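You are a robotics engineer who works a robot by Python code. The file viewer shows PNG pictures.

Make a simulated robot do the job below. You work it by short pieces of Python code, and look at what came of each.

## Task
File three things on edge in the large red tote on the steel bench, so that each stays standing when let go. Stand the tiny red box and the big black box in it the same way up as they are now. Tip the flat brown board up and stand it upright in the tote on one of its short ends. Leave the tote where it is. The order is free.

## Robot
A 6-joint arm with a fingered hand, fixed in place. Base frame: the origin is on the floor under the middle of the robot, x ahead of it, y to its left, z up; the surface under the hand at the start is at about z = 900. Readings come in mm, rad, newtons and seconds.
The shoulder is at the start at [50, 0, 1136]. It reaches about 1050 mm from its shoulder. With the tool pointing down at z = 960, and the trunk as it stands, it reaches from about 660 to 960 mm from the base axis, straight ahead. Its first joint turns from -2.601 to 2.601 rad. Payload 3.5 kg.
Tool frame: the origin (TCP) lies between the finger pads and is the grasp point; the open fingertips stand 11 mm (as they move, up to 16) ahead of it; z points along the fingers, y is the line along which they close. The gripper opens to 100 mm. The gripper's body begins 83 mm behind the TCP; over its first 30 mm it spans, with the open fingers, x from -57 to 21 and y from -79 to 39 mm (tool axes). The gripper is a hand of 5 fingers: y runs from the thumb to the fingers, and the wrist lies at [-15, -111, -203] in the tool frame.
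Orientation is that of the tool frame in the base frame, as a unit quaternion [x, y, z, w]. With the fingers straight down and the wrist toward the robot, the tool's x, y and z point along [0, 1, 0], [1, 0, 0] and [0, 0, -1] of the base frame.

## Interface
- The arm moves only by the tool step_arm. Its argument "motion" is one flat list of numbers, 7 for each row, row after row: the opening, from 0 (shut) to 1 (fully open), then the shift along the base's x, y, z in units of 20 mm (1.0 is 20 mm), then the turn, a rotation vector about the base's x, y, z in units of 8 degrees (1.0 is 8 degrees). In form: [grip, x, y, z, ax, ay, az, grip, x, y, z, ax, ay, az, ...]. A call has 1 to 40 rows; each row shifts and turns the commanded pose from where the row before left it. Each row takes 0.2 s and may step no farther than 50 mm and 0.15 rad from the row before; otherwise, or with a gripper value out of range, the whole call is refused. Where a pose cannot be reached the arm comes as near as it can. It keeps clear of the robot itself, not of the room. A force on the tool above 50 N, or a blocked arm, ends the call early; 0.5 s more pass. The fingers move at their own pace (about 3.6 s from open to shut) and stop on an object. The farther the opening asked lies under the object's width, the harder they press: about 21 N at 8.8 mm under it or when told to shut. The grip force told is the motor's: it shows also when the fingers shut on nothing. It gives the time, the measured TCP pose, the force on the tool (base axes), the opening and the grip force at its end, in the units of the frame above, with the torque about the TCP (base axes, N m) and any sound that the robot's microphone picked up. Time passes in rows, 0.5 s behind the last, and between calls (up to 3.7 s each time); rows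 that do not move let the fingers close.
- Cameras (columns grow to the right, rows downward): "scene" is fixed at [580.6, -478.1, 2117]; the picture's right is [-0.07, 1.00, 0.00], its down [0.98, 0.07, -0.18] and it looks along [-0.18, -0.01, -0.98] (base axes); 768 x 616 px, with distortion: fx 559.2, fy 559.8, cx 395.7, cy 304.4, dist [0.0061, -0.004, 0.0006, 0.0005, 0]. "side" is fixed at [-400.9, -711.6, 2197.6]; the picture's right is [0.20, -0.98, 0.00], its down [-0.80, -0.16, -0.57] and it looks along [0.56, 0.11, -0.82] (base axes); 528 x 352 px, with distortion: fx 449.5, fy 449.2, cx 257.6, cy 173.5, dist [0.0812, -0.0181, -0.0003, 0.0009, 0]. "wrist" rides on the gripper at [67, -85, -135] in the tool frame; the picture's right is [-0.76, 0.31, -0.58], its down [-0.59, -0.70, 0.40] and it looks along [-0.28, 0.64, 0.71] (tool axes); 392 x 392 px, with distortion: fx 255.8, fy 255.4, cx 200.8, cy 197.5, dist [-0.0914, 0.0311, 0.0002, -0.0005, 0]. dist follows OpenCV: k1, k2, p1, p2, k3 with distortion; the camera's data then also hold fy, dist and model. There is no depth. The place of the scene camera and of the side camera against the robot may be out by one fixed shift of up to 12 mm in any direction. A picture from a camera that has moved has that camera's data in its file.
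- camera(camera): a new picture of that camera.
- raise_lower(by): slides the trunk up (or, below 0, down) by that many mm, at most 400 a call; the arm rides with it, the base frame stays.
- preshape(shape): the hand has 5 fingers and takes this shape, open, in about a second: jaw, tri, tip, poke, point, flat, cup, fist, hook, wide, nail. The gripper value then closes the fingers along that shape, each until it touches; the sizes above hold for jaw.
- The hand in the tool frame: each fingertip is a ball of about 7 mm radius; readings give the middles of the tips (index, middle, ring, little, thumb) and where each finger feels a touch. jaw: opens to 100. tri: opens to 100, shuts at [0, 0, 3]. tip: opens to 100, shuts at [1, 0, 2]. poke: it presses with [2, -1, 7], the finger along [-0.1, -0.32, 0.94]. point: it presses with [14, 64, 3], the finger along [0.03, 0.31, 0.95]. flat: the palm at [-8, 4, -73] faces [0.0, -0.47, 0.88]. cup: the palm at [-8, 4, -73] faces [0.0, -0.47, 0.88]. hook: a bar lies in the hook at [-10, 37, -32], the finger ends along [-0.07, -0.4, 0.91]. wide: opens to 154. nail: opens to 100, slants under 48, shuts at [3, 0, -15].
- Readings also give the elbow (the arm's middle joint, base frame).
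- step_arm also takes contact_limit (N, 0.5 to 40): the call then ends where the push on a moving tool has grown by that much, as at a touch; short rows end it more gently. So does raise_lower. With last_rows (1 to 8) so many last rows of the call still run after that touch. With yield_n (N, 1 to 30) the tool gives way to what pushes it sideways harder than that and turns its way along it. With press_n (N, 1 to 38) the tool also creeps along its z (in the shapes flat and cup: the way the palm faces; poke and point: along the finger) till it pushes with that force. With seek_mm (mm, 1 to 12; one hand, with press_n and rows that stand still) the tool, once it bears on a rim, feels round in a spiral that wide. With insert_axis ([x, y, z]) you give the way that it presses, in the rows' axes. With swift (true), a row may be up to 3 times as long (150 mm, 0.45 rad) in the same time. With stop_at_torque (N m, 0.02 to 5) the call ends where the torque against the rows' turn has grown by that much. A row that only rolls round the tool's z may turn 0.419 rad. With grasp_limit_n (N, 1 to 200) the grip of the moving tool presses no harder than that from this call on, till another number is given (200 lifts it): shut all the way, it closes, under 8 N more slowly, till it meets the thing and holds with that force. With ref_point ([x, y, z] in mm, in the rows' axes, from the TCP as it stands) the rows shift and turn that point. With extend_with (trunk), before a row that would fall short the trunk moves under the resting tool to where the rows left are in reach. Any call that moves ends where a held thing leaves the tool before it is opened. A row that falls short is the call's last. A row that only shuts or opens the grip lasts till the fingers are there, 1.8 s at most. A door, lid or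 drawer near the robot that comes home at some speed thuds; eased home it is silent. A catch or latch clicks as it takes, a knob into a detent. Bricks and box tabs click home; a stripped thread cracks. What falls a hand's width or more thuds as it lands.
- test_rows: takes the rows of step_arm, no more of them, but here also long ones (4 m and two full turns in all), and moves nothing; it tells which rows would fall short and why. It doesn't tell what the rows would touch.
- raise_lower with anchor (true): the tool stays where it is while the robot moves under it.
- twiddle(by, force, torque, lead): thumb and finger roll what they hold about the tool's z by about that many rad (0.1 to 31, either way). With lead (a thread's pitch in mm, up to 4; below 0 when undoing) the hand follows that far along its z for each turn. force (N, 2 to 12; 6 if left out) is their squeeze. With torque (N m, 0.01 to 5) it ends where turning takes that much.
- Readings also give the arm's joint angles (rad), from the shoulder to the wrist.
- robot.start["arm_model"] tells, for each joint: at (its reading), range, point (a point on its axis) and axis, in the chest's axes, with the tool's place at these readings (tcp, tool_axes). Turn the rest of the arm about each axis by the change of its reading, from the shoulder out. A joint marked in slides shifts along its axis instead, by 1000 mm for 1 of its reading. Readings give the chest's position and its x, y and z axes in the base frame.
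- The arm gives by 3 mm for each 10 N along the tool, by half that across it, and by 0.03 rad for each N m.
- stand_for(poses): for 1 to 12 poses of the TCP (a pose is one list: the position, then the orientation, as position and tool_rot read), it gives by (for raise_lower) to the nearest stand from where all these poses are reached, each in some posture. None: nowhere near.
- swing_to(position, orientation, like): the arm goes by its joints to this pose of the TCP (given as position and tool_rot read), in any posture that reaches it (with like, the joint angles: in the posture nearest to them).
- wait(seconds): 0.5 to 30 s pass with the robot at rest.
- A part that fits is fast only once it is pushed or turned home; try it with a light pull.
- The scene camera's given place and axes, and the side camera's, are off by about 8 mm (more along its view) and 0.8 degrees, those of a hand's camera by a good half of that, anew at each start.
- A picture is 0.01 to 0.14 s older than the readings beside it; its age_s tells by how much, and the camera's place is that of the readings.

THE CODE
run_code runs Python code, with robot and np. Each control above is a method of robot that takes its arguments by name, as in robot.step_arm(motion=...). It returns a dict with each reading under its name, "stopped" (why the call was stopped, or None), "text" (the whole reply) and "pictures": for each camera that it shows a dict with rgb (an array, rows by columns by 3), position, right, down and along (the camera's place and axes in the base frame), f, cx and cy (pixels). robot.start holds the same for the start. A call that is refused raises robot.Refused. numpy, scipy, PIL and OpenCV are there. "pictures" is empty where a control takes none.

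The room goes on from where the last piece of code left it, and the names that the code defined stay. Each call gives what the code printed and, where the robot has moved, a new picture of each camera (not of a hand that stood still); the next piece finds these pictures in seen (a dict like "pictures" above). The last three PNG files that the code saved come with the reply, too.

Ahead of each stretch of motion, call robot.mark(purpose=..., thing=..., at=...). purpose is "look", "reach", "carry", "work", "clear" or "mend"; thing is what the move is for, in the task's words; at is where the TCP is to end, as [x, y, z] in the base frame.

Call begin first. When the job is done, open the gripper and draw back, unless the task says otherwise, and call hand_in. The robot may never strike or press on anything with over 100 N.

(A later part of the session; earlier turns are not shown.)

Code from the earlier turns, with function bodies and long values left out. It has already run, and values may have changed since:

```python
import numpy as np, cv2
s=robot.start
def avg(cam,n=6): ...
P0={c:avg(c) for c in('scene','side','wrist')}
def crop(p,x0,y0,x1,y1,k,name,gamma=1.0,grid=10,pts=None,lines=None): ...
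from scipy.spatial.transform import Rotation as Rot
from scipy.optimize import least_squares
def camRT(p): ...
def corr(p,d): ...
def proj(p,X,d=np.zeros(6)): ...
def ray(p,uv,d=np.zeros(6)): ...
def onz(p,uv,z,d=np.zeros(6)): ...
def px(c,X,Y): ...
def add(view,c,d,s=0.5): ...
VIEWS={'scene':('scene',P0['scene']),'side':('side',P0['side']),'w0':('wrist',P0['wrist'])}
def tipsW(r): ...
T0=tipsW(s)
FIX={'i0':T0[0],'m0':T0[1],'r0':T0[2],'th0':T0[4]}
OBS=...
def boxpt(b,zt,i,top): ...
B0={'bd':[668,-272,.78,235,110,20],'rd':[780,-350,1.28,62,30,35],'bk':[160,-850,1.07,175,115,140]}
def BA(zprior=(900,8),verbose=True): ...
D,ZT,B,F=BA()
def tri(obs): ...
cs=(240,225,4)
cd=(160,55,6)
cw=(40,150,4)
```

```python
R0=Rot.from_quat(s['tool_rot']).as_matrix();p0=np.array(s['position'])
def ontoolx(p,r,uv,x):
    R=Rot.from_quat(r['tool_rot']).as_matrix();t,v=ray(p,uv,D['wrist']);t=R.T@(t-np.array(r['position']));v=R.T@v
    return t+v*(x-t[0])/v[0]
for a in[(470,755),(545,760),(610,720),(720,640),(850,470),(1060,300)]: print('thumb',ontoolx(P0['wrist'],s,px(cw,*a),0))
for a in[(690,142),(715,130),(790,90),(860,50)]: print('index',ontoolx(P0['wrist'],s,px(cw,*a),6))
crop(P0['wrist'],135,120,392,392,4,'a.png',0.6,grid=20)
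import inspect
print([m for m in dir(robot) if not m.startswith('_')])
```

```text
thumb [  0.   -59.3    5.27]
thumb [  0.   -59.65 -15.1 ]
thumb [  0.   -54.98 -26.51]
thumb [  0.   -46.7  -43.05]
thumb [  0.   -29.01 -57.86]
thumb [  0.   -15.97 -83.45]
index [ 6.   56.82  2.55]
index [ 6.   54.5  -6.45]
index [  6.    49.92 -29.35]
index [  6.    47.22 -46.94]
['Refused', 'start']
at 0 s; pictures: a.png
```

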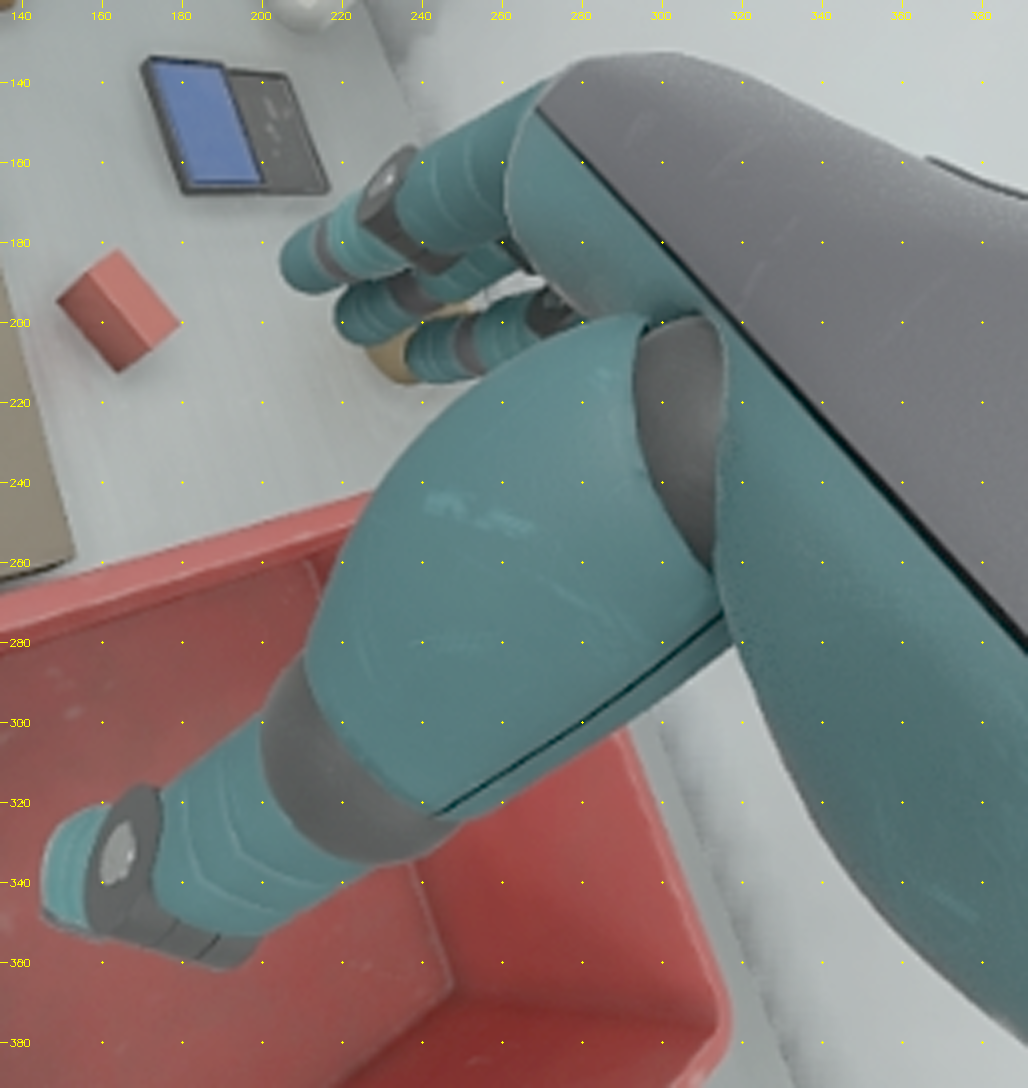

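```python
from scipy.spatial.transform import Slerp
EA=np.array([1,-1,0])/2**.5;EB=np.array([1,1,0])/2**.5;EZ=np.array([0,0,1.])
def W(a,b,z): return a*EA+b*EB+z*EZ
def AB(X): X=np.asarray(X,float); return np.stack([X@EA,X@EB,X@EZ],-1)
def Rdown(yawdeg,tilt=0):
    y=np.array([np.cos(np.radians(yawdeg)),np.sin(np.radians(yawdeg)),0]);z=-EZ;x=np.cross(y,z)
    return Rot.from_rotvec(y*np.radians(tilt))*Rot.from_matrix(np.c_[x,y,z])
def sdbox(X,c,yaw,h):
    q=np.abs(Rot.from_euler('z',-yaw).apply(X-c))-h
    return np.linalg.norm(np.maximum(q,0),axis=1)+np.minimum(q.max(1),0)
def abbox(a0,a1,b0,b1,z0,z1): return (W((a0+a1)/2,(b0+b1)/2,(z0+z1)/2),-np.pi/4,np.array([a1-a0,b1-b0,z1-z0])/2)
OB={'near':abbox(514,528,-148,151,898,1076),'far':abbox(898,912,-148,151,898,1076),'right':abbox(514,912,-148,-135,898,1076),'left':abbox(514,912,138,151,898,1076),'tester':abbox(780,1010,-540,-200,898,1025),'brush':abbox(525,590,-560,-260,898,980)}
for k in B: OB[k]=(np.r_[B[k][:2],ZT+B[k][5]/2],B[k][2],B[k][3:]/2)
def body(p,R,op,zs):
    T=lambda v:R.apply(v)+p; L=lambda a,b,n=8:np.linspace(a,b,n); w=T(np.array([-15,-111,-203.]));h=op/2+7
    parts={'arm':(L(np.array([50,0,zs]),w,30),48),'wrist':(w[None],62),'neck':(T(L([-15,-100,-188],[-15,-45,-115])),36),
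     'palm':(T(np.r_[L([0,-35,-105],[0,20,-70]),L([-38,-35,-105],[-38,20,-70])]),22),
     'cam':(T(L([67,-85,-135],[20,-75,-150])),20),'thumb':(T(np.r_[L([0,-h,2],[0,-h,-18]),L([0,-h,-18],[0,-20,-80])]),8),
     'fing':(T(np.concatenate([L([x,h,z],[x,38,-65]) for x,z in[(6,0),(-11,4),(-28,0),(-43,-18)]])),7)}
    return parts
def clear(poses,op,zs=1214,skip=(),held=None):
    best={}
    for p,R in poses:
        parts=body(p,R,op,zs)
        if held is not None: parts['held']=(R.apply(held)+p,0)
        for n,(X,r) in parts.items():
            for o,b in OB.items():
                if o in skip: continue
                d=sdbox(X,*b).min()-r
                if d<best.get(n,(1e9,))[0]: best[n]=(round(d),o)
    return best
def path(way,vmax=36,wmax=.11,acc=9,blend=40):
    # way: list of (pos,Rot,grip); corner-rounded, eased path -> list of (pos,Rot,grip)
    Ps=np.array([w[0] for w in way],float);Rs=Rot.concatenate([w[1] for w in way]);G=np.array([w[2] for w in way],float)
    d=np.maximum(np.linalg.norm(np.diff(Ps,axis=0),axis=1),(Rs[1:]*Rs[:-1].inv()).magnitude()*vmax/wmax)+1e-6
    S=np.r_[0,np.cumsum(d)];Ltot=S[-1];sl=Slerp(S,Rs)
    n=1
    while True:
        v=np.minimum(np.minimum(np.arange(1,n+1),np.arange(n,0,-1))*acc-acc/2,vmax)
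        if v.sum()>=Ltot: break
        n+=1
    ss=np.cumsum(v)/v.sum()*Ltot;out=[]
    for t in ss:
        t=min(t,Ltot);b=min(blend,t,Ltot-t);tt=np.clip(np.linspace(t-b,t+b,21),0,Ltot)
        out.append((np.array([np.interp(tt,S,Ps[:,i]).mean() for i in range(3)]),sl(tt).mean(),float(np.interp(t,S,G))))
    return out
CMD=[np.array(s['position'],float),Rot.from_quat(s['tool_rot']),1.0]
def rows(ps):
    p,R=CMD[0],CMD[1];m=[]
    for q,Q,g in ps:
        m+=[float(np.clip(g,0,1)),*((q-p)/20),*((Q*R.inv()).as_rotvec()/np.radians(8))];p,R=q,Q
    return [float(x) for x in m]
LAST=s
def run(ps,**kw):
    global LAST
    r=robot.step_arm(motion=rows(ps),**kw);LAST=r
    if r['stopped']: CMD[:]=[np.array(r['position'],float),Rot.from_quat(r['tool_rot']),ps[-1][2]]
    else: CMD[:]=list(ps[-1])
    print(r['text']);print('ab',AB(r['position']),'err',np.array(r['position'])-ps[-1][0],np.degrees((Rot.from_quat(r['tool_rot'])*ps[-1][1].inv()).as_rotvec()))
    return r
Rr=Rdown(np.degrees(B['rd'][2])-90);pr=np.r_[B['rd'][:2],924]+5*Rr.as_matrix()[:,0]
for zs in(1136,1214):
    print('red pick',clear([(pr,Rr)],60,zs,skip=['rd']))
    for a,b,yw in[(665,-45,-45),(680,-50,-45),(810,40,-45)]: print('red place',a,b,clear([(W(a,b,928),Rdown(yw))],55,zs))
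print('black pick',clear([(np.r_[B['bk'][:2],1018],Rdown(61-90))],145,skip=['bk']))
print('black place',clear([(W(800,0,1022),Rdown(-45))],140))
print(Rdown(-45,-22).as_matrix(),AB(Rdown(-45,-22).as_matrix().T))
print('board pick',clear([(W(672,368,909),Rdown(-46,-22))],140,skip=['bd','rd']))
print('board place',clear([(W(645,100,1098),Rdown(-45,68))],140,skip=['bd','rd']))
```

```text
red pick {'arm': (16, 'near'), 'wrist': (48, 'left'), 'neck': (73, 'left'), 'palm': (86, 'bd'), 'cam': (114, 'bd'), 'thumb': (30, 'bd'), 'fing': (93, 'bd')}
red place 665 -45 {'arm': (7, 'near'), 'wrist': (-1, 'near'), 'neck': (18, 'near'), 'palm': (30, 'right'), 'cam': (32, 'near'), 'thumb': (82, 'right'), 'fing': (40, 'right')}
red place 680 -50 {'arm': (8, 'near'), 'wrist': (7, 'near'), 'neck': (30, 'near'), 'palm': (25, 'right'), 'cam': (47, 'near'), 'thumb': (77, 'right'), 'fing': (35, 'right')}
red place 810 40 {'arm': (8, 'near'), 'wrist': (64, 'left'), 'neck': (77, 'left'), 'palm': (46, 'far'), 'cam': (11, 'left'), 'thumb': (90, 'left'), 'fing': (43, 'far')}
red pick {'arm': (36, 'near'), 'wrist': (48, 'left'), 'neck': (73, 'left'), 'palm': (86, 'bd'), 'cam': (114, 'bd'), 'thumb': (30, 'bd'), 'fing': (93, 'bd')}
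red place 665 -45 {'arm': (10, 'near'), 'wrist': (-1, 'near'), 'neck': (18, 'near'), 'palm': (30, 'right'), 'cam': (32, 'near'), 'thumb': (82, 'right'), 'fing': (40, 'right')}
red place 680 -50 {'arm': (13, 'near'), 'wrist': (7, 'near'), 'neck': (30, 'near'), 'palm': (25, 'right'), 'cam': (47, 'near'), 'thumb': (77, 'right'), 'fing': (35, 'right')}
red place 810 40 {'arm': (28, 'near'), 'wrist': (64, 'left'), 'neck': (77, 'left'), 'palm': (46, 'far'), 'cam': (11, 'left'), 'thumb': (90, 'left'), 'fing': (43, 'far')}
black pick {'arm': (192, 'brush'), 'wrist': (179, 'brush'), 'neck': (127, 'brush'), 'palm': (70, 'tester'), 'cam': (153, 'brush'), 'thumb': (32, 'brush'), 'fing': (5, 'tester')}
black place {'arm': (98, 'near'), 'wrist': (129, 'right'), 'neck': (99, 'right'), 'palm': (58, 'far'), 'cam': (88, 'left'), 'thumb': (113, 'far'), 'fing': (14, 'far')}
[[ 0.66  0.71 -0.26]
 [ 0.66 -0.71 -0.26]
 [-0.37  0.   -0.93]] [[-0.    0.93 -0.37]
 [ 1.   -0.    0.  ]
 [ 0.   -0.37 -0.93]]
board pick {'arm': (157, 'left'), 'wrist': (220, 'left'), 'neck': (211, 'left'), 'palm': (186, 'left'), 'cam': (273, 'left'), 'thumb': (210, 'left'), 'fing': (176, 'left')}
board place {'arm': (36, 'near'), 'wrist': (22, 'near'), 'neck': (42, 'near'), 'palm': (64, 'near'), 'cam': (85, 'near'), 'thumb': (34, 'left'), 'fing': (33, 'left')}
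at 0 s; pictures: none, as the robot has not moved
```

```python
hov=pr+[0,0,62]
ps=path([(CMD[0],CMD[1],1.0),(pr+[-10,15,230],Rr,.62),(hov,Rr,.56)],blend=70)
print(len(ps),clear([q[:2] for q in ps],80))
robot.mark(purpose='reach',thing='tiny red box',at=[float(x) for x in pr])
r=robot.raise_lower(by=75,anchor=True);print(r['text'])
CMD[:2]=[np.array(r['position'],float),Rot.from_quat(r['tool_rot'])]
ps=path([(CMD[0],CMD[1],1.0),(pr+[-10,15,230],Rr,.62),(hov,Rr,.56)],blend=70)
t=robot.test_rows(motion=rows(ps+[(pr,Rr,.56)]));print(t['text'])
```

```text
18 {'arm': (78, 'left'), 'wrist': (87, 'left'), 'neck': (94, 'left'), 'palm': (92, 'left'), 'cam': (137, 'left'), 'thumb': (46, 'rd'), 'fing': (46, 'rd')}
clock: 1.7
position: [497.7, -304.0, 1280.2]
tool_rot: [0.707, 0.707, 0.001, 0.0]
force: [0.2, 0.6, 0.2]
moment: [-0.03, -0.01, -0.01]
opening: 99.9
grip_force: 0.1
shape: jaw
fingertips: [[6.1, 54.7, 0.4], [-11.2, 56.6, 3.4], [-27.8, 57.0, -0.2], [-42.6, 52.6, -21.0], [0.1, -58.2, 3.1]]
joint angles: [0.757, 2.105, 0.0, 0.058, 0.428, -1.6, -0.634]
elbow: [321.7, -259.9, 1435.7]
trunk travel left (down, up): [-706.0, 4.0]
chest position: [-1.4, 1.2, 1207.7]
chest axes: [[1.0, 0.0, 0.0011], [0.0, 1.0, 0.0001], [-0.0011, -0.0001, 1.0]]
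every row is in reach
fingertips at the last pose, as now bent (base frame): [[842.0, -352.0, 924.0], [839.0, -369.0, 920.0], [834.0, -385.0, 924.0], [825.0, -398.0, 945.0], [732.0, -325.0, 921.0]]
at 2 s; pictures: scene, wrist, side
```

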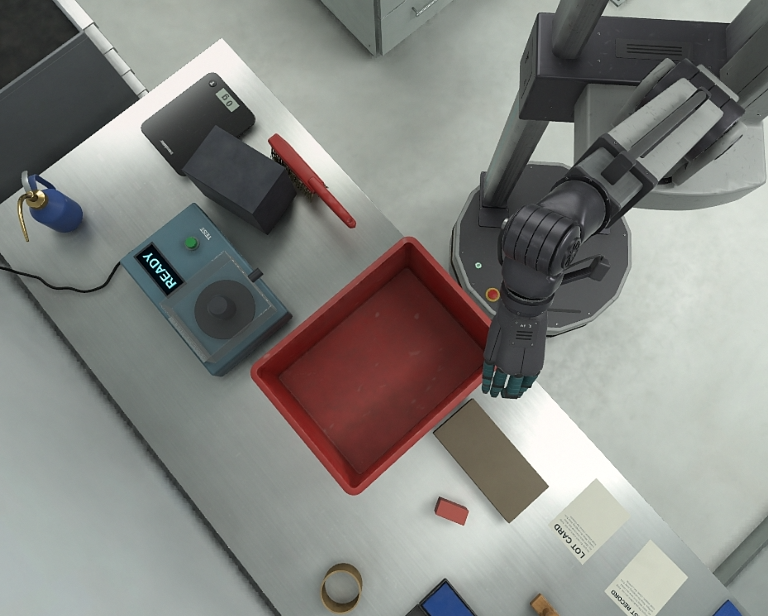

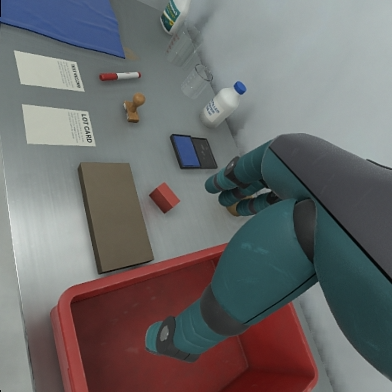

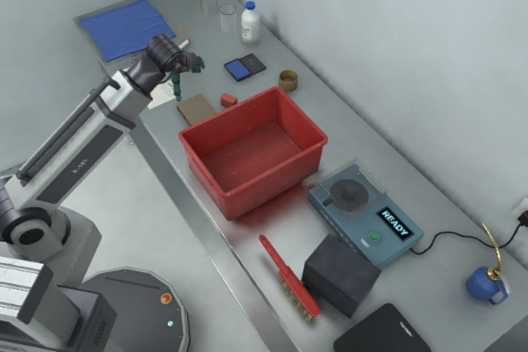

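```python
r=run(ps);r1=r
P1={c:avg(c) for c in('scene','side','wrist')}
def boxlines(p,c,b,z=None):
    z=ZT if z is None else z
    t=proj(p,np.array([boxpt(b,z,i,True) for i in range(4)]),D[c]);u=proj(p,np.array([boxpt(b,z,i,False) for i in range(4)]),D[c])
    return np.r_[t,u]
pts=np.r_[boxlines(P1['wrist'],'wrist',B['rd']),proj(P1['wrist'],tipsW(r),D['wrist'])];print(pts)
crop(P1['wrist'],130,180,330,380,5,'a.png',0.7,pts=pts)
crop(P1['scene'],400,380,560,560,6,'b.png',0.7,pts=proj(P1['scene'],tipsW(r),D['scene']))
crop(P1['side'],170,30,290,130,8,'c.png',0.7,pts=proj(P1['side'],tipsW(r),D['side']))
```

```text
clock: 5.8
position: [787.5, -341.5, 985.0]
tool_rot: [0.804, 0.595, 0.0, 0.001]
force: [0.7, -0.8, 0.0]
moment: [0.01, -0.02, 0.01]
opening: 57.5
grip_force: 0.1
shape: jaw
fingertips: [[6.0, 35.6, 3.9], [-10.4, 35.6, 4.1], [-27.2, 35.9, 1.6], [-42.7, 36.5, -14.3], [0.5, -35.5, 3.4]]
joint angles: [0.475, 1.541, 0.0, 0.227, 0.133, -0.909, -0.227]
elbow: [587.9, -277.5, 1193.9]
joints allow a turn about the tool's z of: [1.745, -1.222]
trunk travel left (down, up): [-706.0, 4.0]
chest position: [-1.6, -0.1, 1207.7]
chest axes: [[1.0, 0.0, 0.0005], [0.0, 1.0, 0.0001], [-0.0005, -0.0001, 1.0]]
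ab [798.32 315.37 985.  ] err [ 0.99  1.   -1.  ] [-0.09 -0.07  0.09]
[[191.25 301.81]
 [127.84 262.99]
 [146.15 230.33]
 [202.89 268.63]
 [166.26 306.09]
 [110.02 272.93]
 [127.17 243.9 ]
 [178.24 276.72]
 [201.24 204.6 ]
 [217.26 217.1 ]
 [235.21 227.86]
 [264.03 231.94]
 [171.35 297.7 ]]
at 6 s; pictures: scene, wrist, side, a.png, b.png, c.png
```

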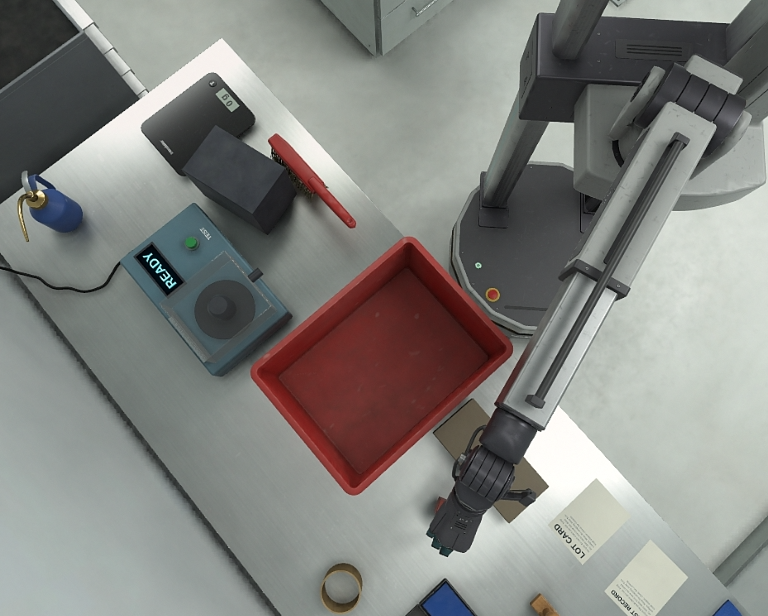

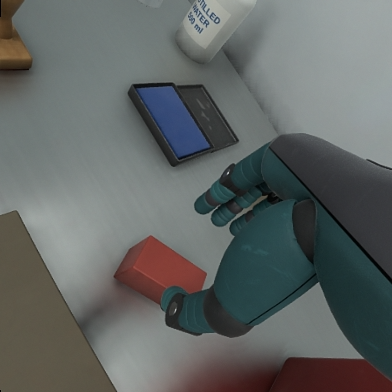

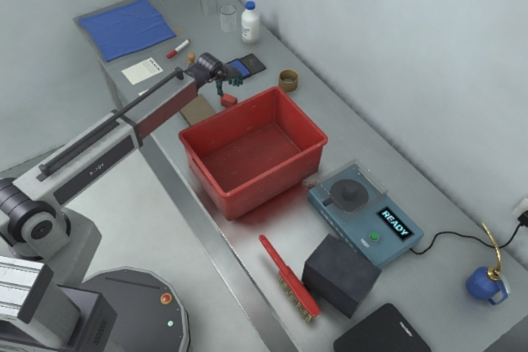

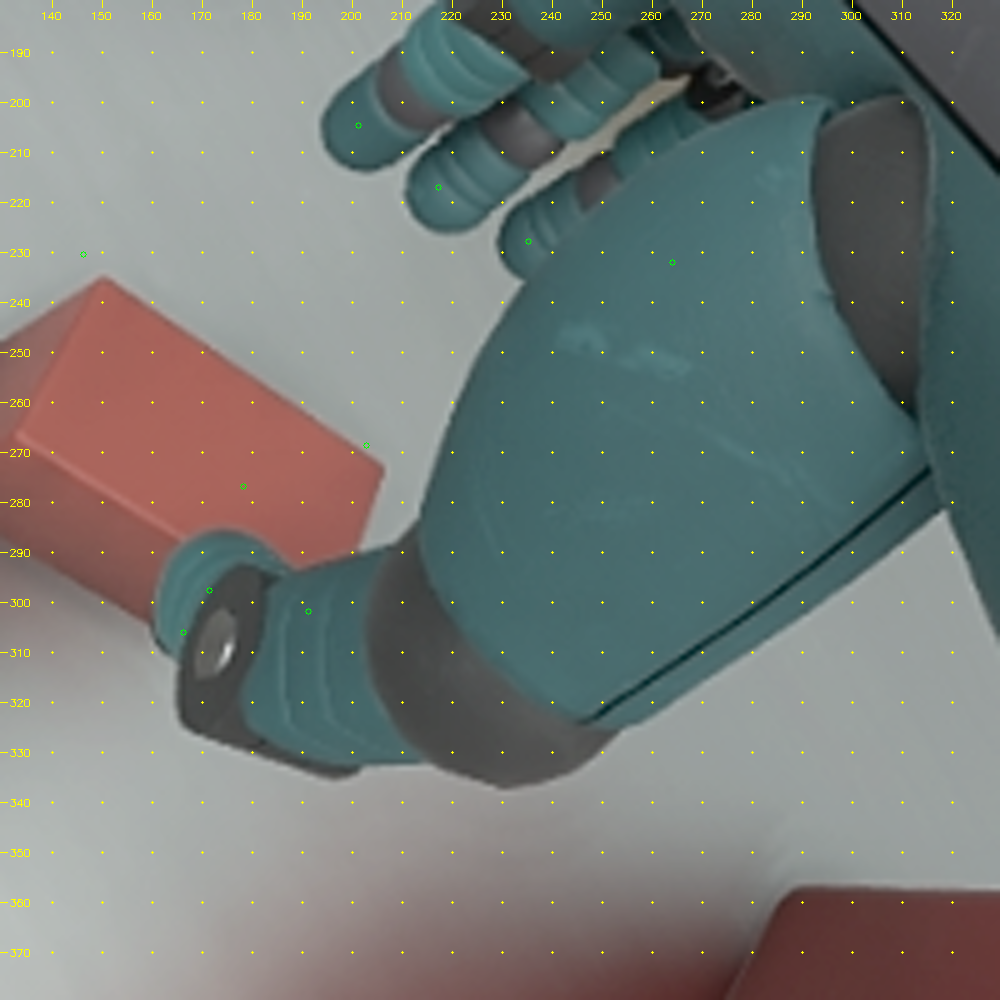

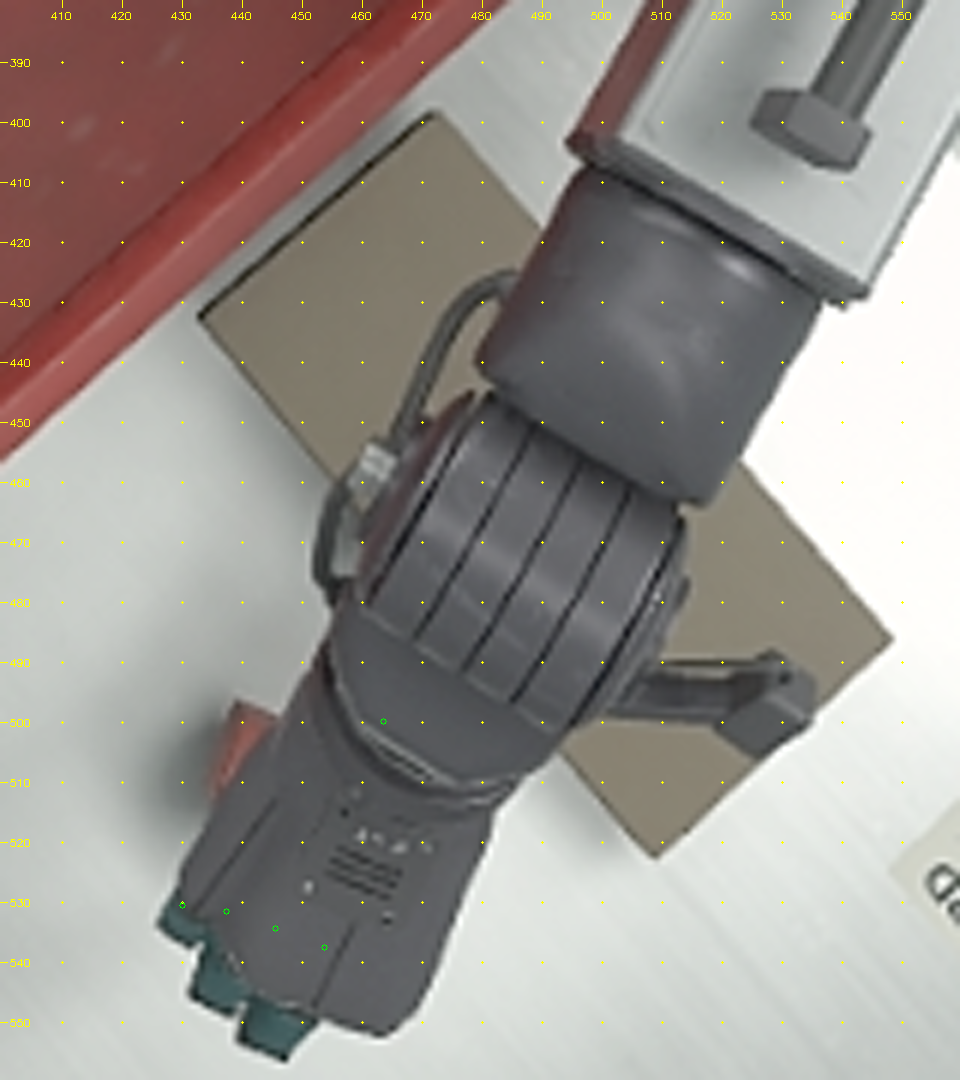

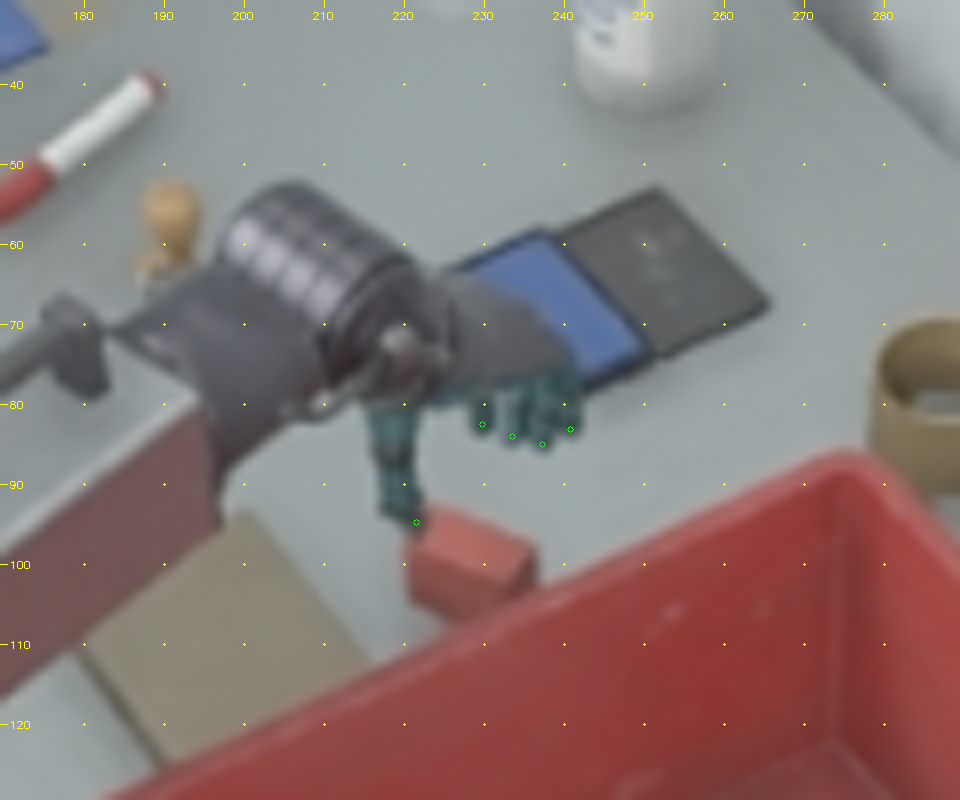

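```python
crop(P1['wrist'],0,70,250,320,4,'a.png',0.7)
```

```text
at 6 s; pictures: a.png
```

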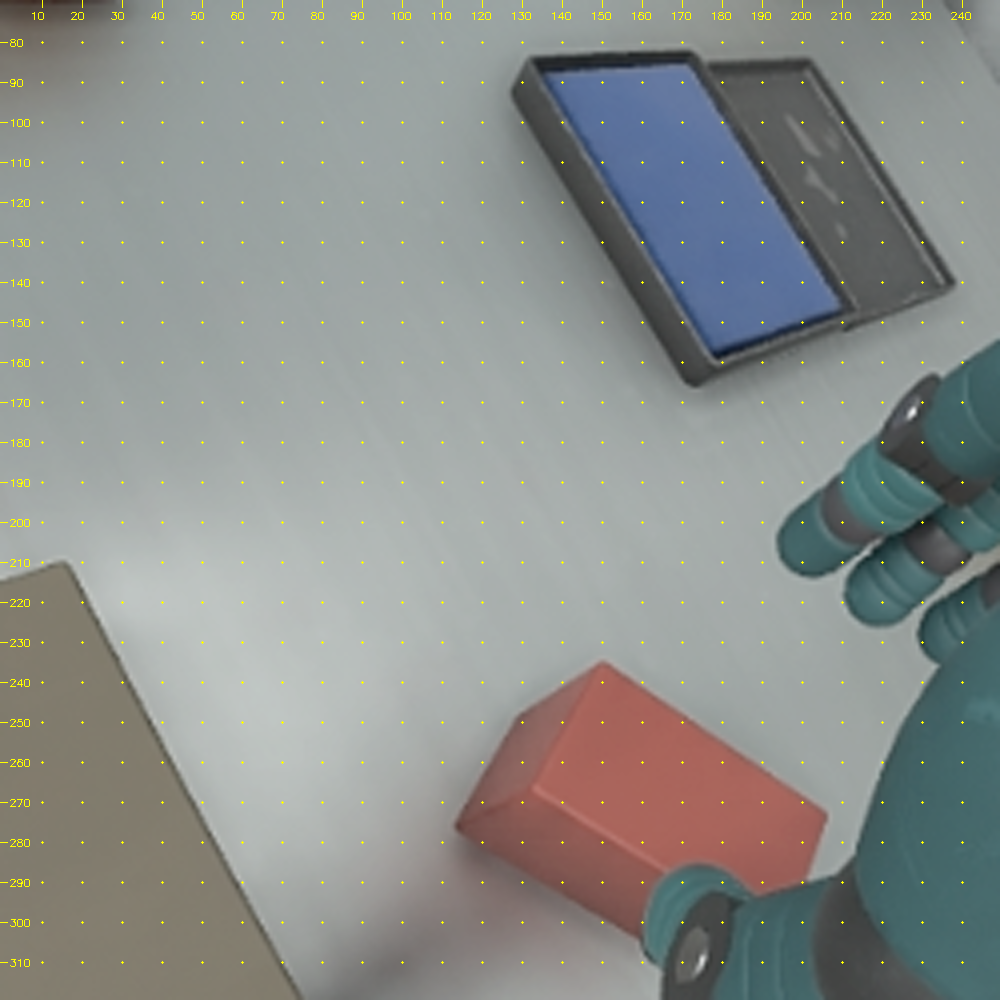

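```python
VIEWS['w1']=('wrist',P1['wrist'])
add('w1',(0,70,4),{'rd1t':(533,789),'rd2t':(603,659),'rd3t':(829,815),'rd1b':(453,828),'rd2b':(519,715),'bd2t':(67,560),'ink1':(716,353),'ink2':(843,309)},0.7)
T1=tipsW(r1);FIX.update(i1=T1[0],m1=T1[1],r1=T1[2],th1=T1[4])
add('w1',(130,180,5),{'i1':(366,126),'m1':(449,189),'r1':(539,240),'th1':(222,592)},1.5)
add('side',(170,30,8),{'i1':(482,423),'m1':(517,435),'r1':(545,440)},0.8)
D,ZT,B,F=BA()
```

```text
rms 0.47945137098910057 zt 901.7796336257037 1.774269992887703
scene [ 4.83 10.62 13.81] [-0.11  0.17  0.39]
side [-7.87 -5.3   0.33] [-0.32 -0.21  0.13]
wrist [1.97 0.29 0.64] [-0.31  0.23 -0.01]
bd [ 676.71 -272.97    0.76  228.85  109.16   26.68] 43.82481699178374 [0.93 0.97 0.   0.95 0.64 1.46]
rd [ 780.81 -348.14    1.27   59.34   29.3    42.46] 72.65534293209376 [0.79 0.91 0.01 0.5  0.45 0.95]
bk [ 132.8  -829.21    1.06  173.77  115.61  137.11] 60.972767070619874 [2.94 2.96 0.   1.14 0.93 1.61]
btn [ 274.4  -916.91  982.1 ]
c1 [700.77 -49.87 902.24]
c2 [772.16  20.43 902.19]
c3 [870.58 -78.13 902.28]
c4 [ 799.36 -148.84  902.31]
c5 [813.1   58.01 902.28]
c6 [880.21 131.77 902.27]
c8 [916.22 -35.43 902.3 ]
f2 [ 537.01 -725.25  906.27]
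f3 [ 724.98 -536.6   905.57]
ink1 [ 916.56 -352.41  914.3 ]
ink2 [ 960.03 -395.72  914.6 ]
[]
at 6 s; pictures: none, as the robot has not moved
```

```python
for k in B: OB[k]=(np.r_[B[k][:2],ZT+B[k][5]/2],B[k][2],B[k][3:]/2)
Rr=Rdown(np.degrees(B['rd'][2])-90);pr=np.r_[B['rd'][:2],929]+5*Rr.as_matrix()[:,0]-[.7,.7,0]
robot.mark(purpose='reach',thing='tiny red box',at=[float(x) for x in pr])
ps=path([tuple(CMD),(pr+[0,0,30],Rr,.56),(pr,Rr,.52)],vmax=18,acc=7,blend=10)
ps+=[(pr,Rr,.20),(pr,Rr,.20),(pr,Rr,.20)]
r=run(ps)
```

```text
clock: 9.1
position: [780.8, -344.3, 928.7]
tool_rot: [0.806, 0.591, 0.0, 0.001]
force: [-0.3, -0.1, 0.6]
mean force: [0.21, 0.05, 0.09]
moment: [0.0, 0.02, 0.0]
opening: 23.1
grip_force: 7.0
shape: jaw
fingertips: [[5.7, 17.7, 4.2], [-11.0, 17.4, 3.5], [-27.8, 17.6, 1.1], [-42.4, 13.8, -10.1], [1.0, -23.1, 3.2]]
touch: [[6.7, 14.1, 4.4], [-10.8, 12.2, 3.7], [-27.0, 11.4, 1.7], -, [-0.5, -17.2, 2.5]]
joint angles: [0.482, 1.461, 0.0, 0.225, 0.141, -0.829, -0.239]
elbow: [583.8, -275.9, 1142.9]
joints allow a turn about the tool's z of: [1.745, -1.222]
trunk travel left (down, up): [-706.0, 4.0]
chest position: [-1.6, -0.1, 1207.7]
chest axes: [[1.0, 0.0, 0.0005], [0.0, 1.0, 0.0001], [-0.0005, -0.0001, 1.0]]
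ab [795.57 308.65 928.7 ] err [-0.8  -0.24 -0.3 ] [-0.09 -0.07 -0.15]
at 9 s; pictures: scene, wrist, side
```

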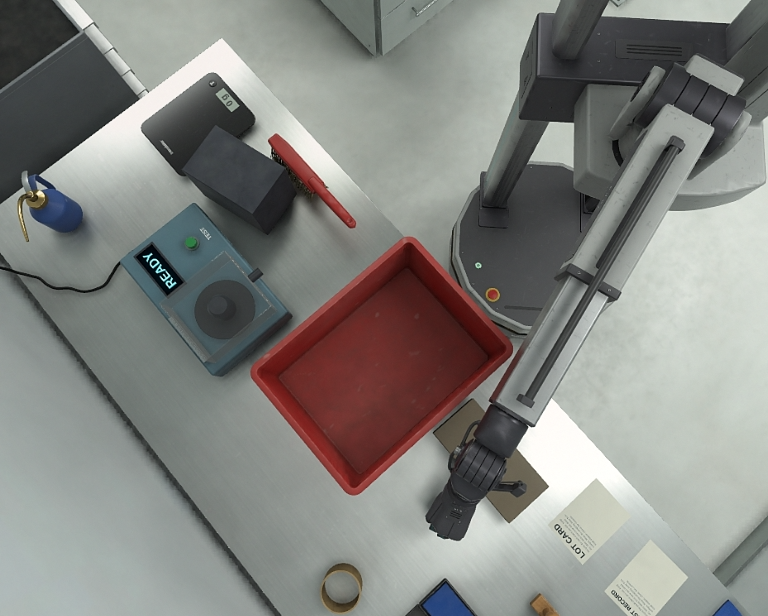

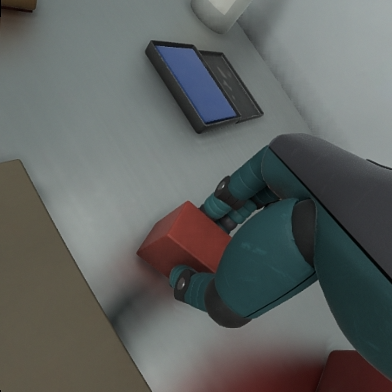

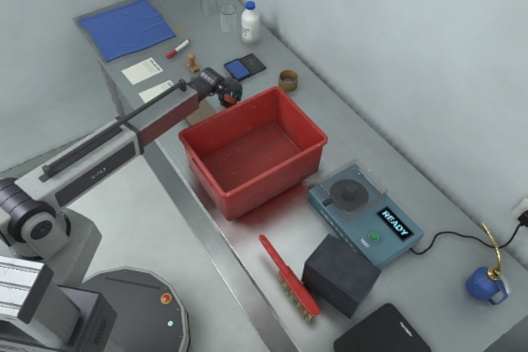

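```python
Rt=Rdown(-45);pl=W(808,-25,933);g=.165
ps=path([(CMD[0],CMD[1],g),(pr+[0,0,60],Rr,g),(np.r_[pr[:2],1160],Rdown(-23),g),(np.r_[pl[:2],1160],Rt,g),(pl+[0,0,12],Rt,g)],blend=70)
print(len(ps),clear([q[:2] for q in ps],35,1208,skip=['rd'],held=np.array([[x,y,28] for x in(-36,26) for y in(-17,15)])))
t=robot.test_rows(motion=rows(ps));print(t['text'])
assert 'every row' in t['text']
robot.mark(purpose='carry',thing='tiny red box',at=[float(x) for x in pl])
r=run(ps)
```

```text
26 {'arm': (39, 'near'), 'wrist': (49, 'left'), 'neck': (59, 'right'), 'palm': (48, 'far'), 'cam': (76, 'left'), 'thumb': (40, 'bd'), 'fing': (45, 'far'), 'held': (42, 'bd')}
every row is in reach
fingertips at the last pose, as now bent (base frame): [[571.0, -597.0, 941.0], [559.0, -609.0, 941.0], [546.0, -620.0, 944.0], [534.0, -628.0, 956.0], [539.0, -572.0, 942.0]]
clock: 15.2
position: [553.6, -588.7, 944.1]
tool_rot: [0.923, 0.384, 0.0, 0.001]
force: [0.5, 0.7, 0.0]
moment: [0.0, -0.04, 0.01]
opening: 24.3
grip_force: 18.7
shape: jaw
fingertips: [[5.7, 17.7, 4.2], [-10.8, 17.8, 3.4], [-27.6, 16.4, -0.1], [-42.4, 13.8, -10.1], [-0.3, -21.3, 2.0]]
touch: [[5.7, 14.2, 4.6], [-11.2, 13.1, 3.3], [-27.1, 11.5, 0.2], -, [-0.1, -17.3, 1.9]]
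joint angles: [0.897, 1.478, 0.0, 0.188, 0.091, -0.834, -0.154]
elbow: [403.2, -442.8, 1155.1]
joints allow a turn about the tool's z of: [1.92, -1.571]
trunk travel left (down, up): [-706.0, 4.0]
chest position: [-1.7, -0.4, 1209.2]
chest axes: [[1.0, 0.0, 0.0009], [0.0, 1.0, 0.0006], [-0.0009, -0.0006, 1.0]]
ab [807.73 -24.82 944.1 ] err [-0.06  0.32 -0.9 ] [-0.11 -0.04  0.18]
at 15 s; pictures: scene, wrist, side
```

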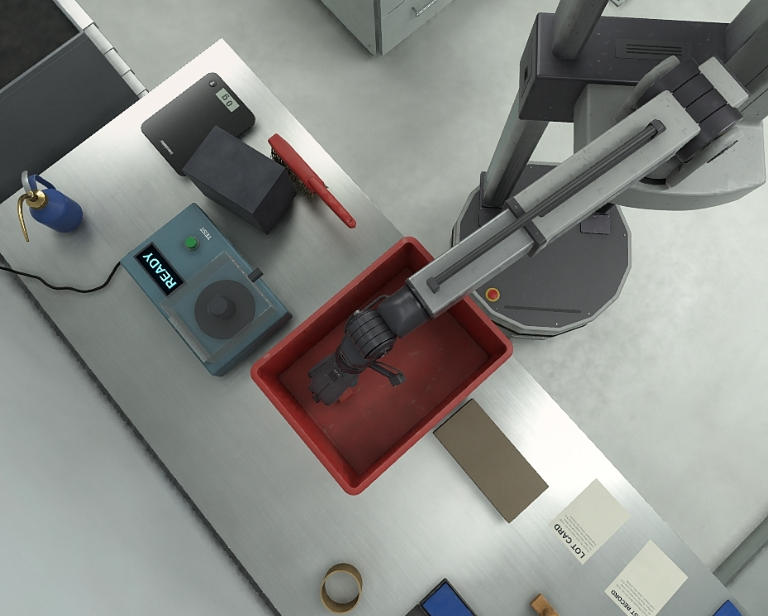

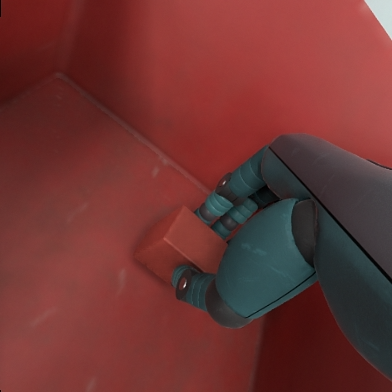

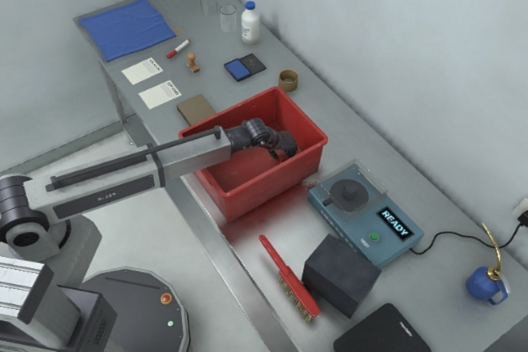

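```python
P2w=avg('wrist');r2=r
ps=[(CMD[0]-[0,0,2*i],Rt,g) for i in range(1,11)]
r=run(ps,contact_limit=3)
```

```text
clock: 16.7
position: [555.9, -588.5, 940.5]
tool_rot: [0.923, 0.384, -0.001, 0.002]
force: [0.9, 0.0, 1.2]
moment: [-0.04, -0.01, 0.02]
opening: 23.1
grip_force: 18.5
shape: jaw
fingertips: [[3.8, 19.3, 4.8], [-11.4, 18.4, 3.9], [-27.6, 15.7, -0.3], [-42.4, 13.8, -10.1], [-0.3, -21.3, 2.0]]
touch: [[5.4, 13.6, 4.5], [-9.8, 13.6, 4.1], [-27.0, 10.7, -0.1], -, [-0.8, -15.8, 2.3]]
joint angles: [0.895, 1.473, 0.0, 0.188, 0.089, -0.827, -0.152]
elbow: [404.8, -440.3, 1152.5]
joints allow a turn about the tool's z of: [1.92, -1.571]
trunk travel left (down, up): [-704.0, 6.0]
chest position: [-1.8, -0.2, 1209.2]
chest axes: [[1.0, 0.0, 0.001], [0.0, 1.0, 0.0005], [-0.001, -0.0005, 1.0]]
stopped in row 5: the force on the tool changed by as much as was asked; the commanded pose now lies on the row's line, as far along as the tool got
ab [809.21 -23.05 940.5 ] err [ 2.24  0.52 15.5 ] [-0.26  0.02  0.18]
at 17 s; pictures: scene, wrist, side
```

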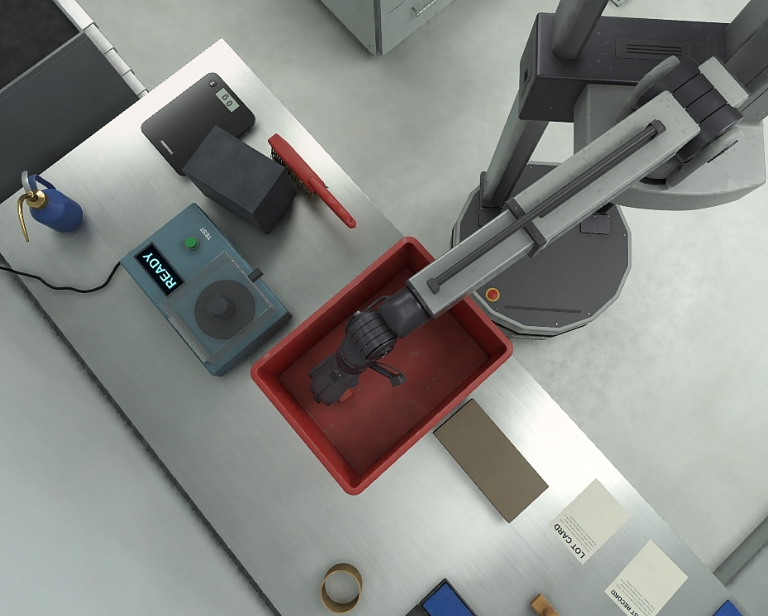

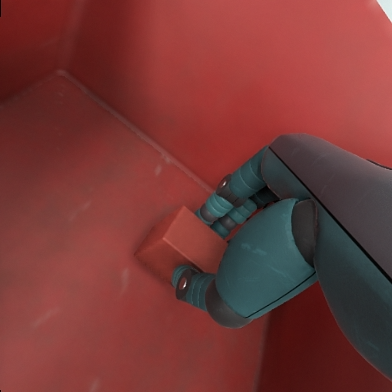

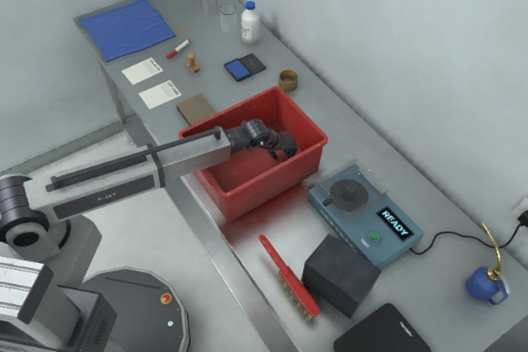

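```python
w=robot.wait(seconds=0.6);print(w['text'])
P3w=avg('wrist');r3=r
VIEWS['w2']=('wrist',P2w);VIEWS['w3']=('wrist',P3w)
print(tri([('w2',(59,74)),('scene',px(cs,482,998)),('side',px(cd,688,405))]))
def enh(p,x0,y0,x1,y1,k,name,**kw):
    q=dict(p);im=p['rgb'].astype(float);g=im[...,1]+.3*im[...,0];sub=g[y0:y1,x0:x1];lo,hi=np.percentile(sub,[2,99.5])
    q['rgb']=np.repeat((np.clip((g-lo)/(hi-lo),0,1)*255).astype(np.uint8)[...,None],3,2);crop(q,x0,y0,x1,y1,k,name,**kw)
crop(P3w,0,50,270,350,4,'a.png',0.7,grid=20)
enh(P0['scene'],320,335,420,440,9,'b.png')
```

```text
clock: 17.3
position: [553.3, -589.2, 941.6]
tool_rot: [0.923, 0.384, -0.001, 0.002]
force: [-0.2, 0.7, 0.7]
mean force: [-0.01, 0.14, 1.13]
moment: [-0.02, 0.03, -0.01]
opening: 23.0
grip_force: 16.4
shape: jaw
fingertips: [[4.9, 17.2, 3.5], [-11.1, 17.1, 4.1], [-26.9, 16.9, 0.2], [-42.4, 13.8, -10.1], [-0.1, -22.7, 2.1]]
touch: [[5.4, 13.1, 4.8], [-9.7, 12.9, 4.2], [-24.8, 11.0, -0.7], -, [-0.5, -17.3, 3.3]]
joint angles: [0.897, 1.473, 0.0, 0.188, 0.091, -0.827, -0.154]
elbow: [400.3, -442.2, 1153.3]
trunk travel left (down, up): [-704.0, 6.0]
chest position: [-1.8, -0.3, 1209.2]
chest axes: [[1.0, 0.0, 0.001], [0.0, 1.0, 0.0005], [-0.001, -0.0005, 1.0]]
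(array([ 724.86, -537.01,  905.97]), [0.7, 1.5, 0.9])
at 17 s; pictures: scene, wrist, side, a.png, b.png
```

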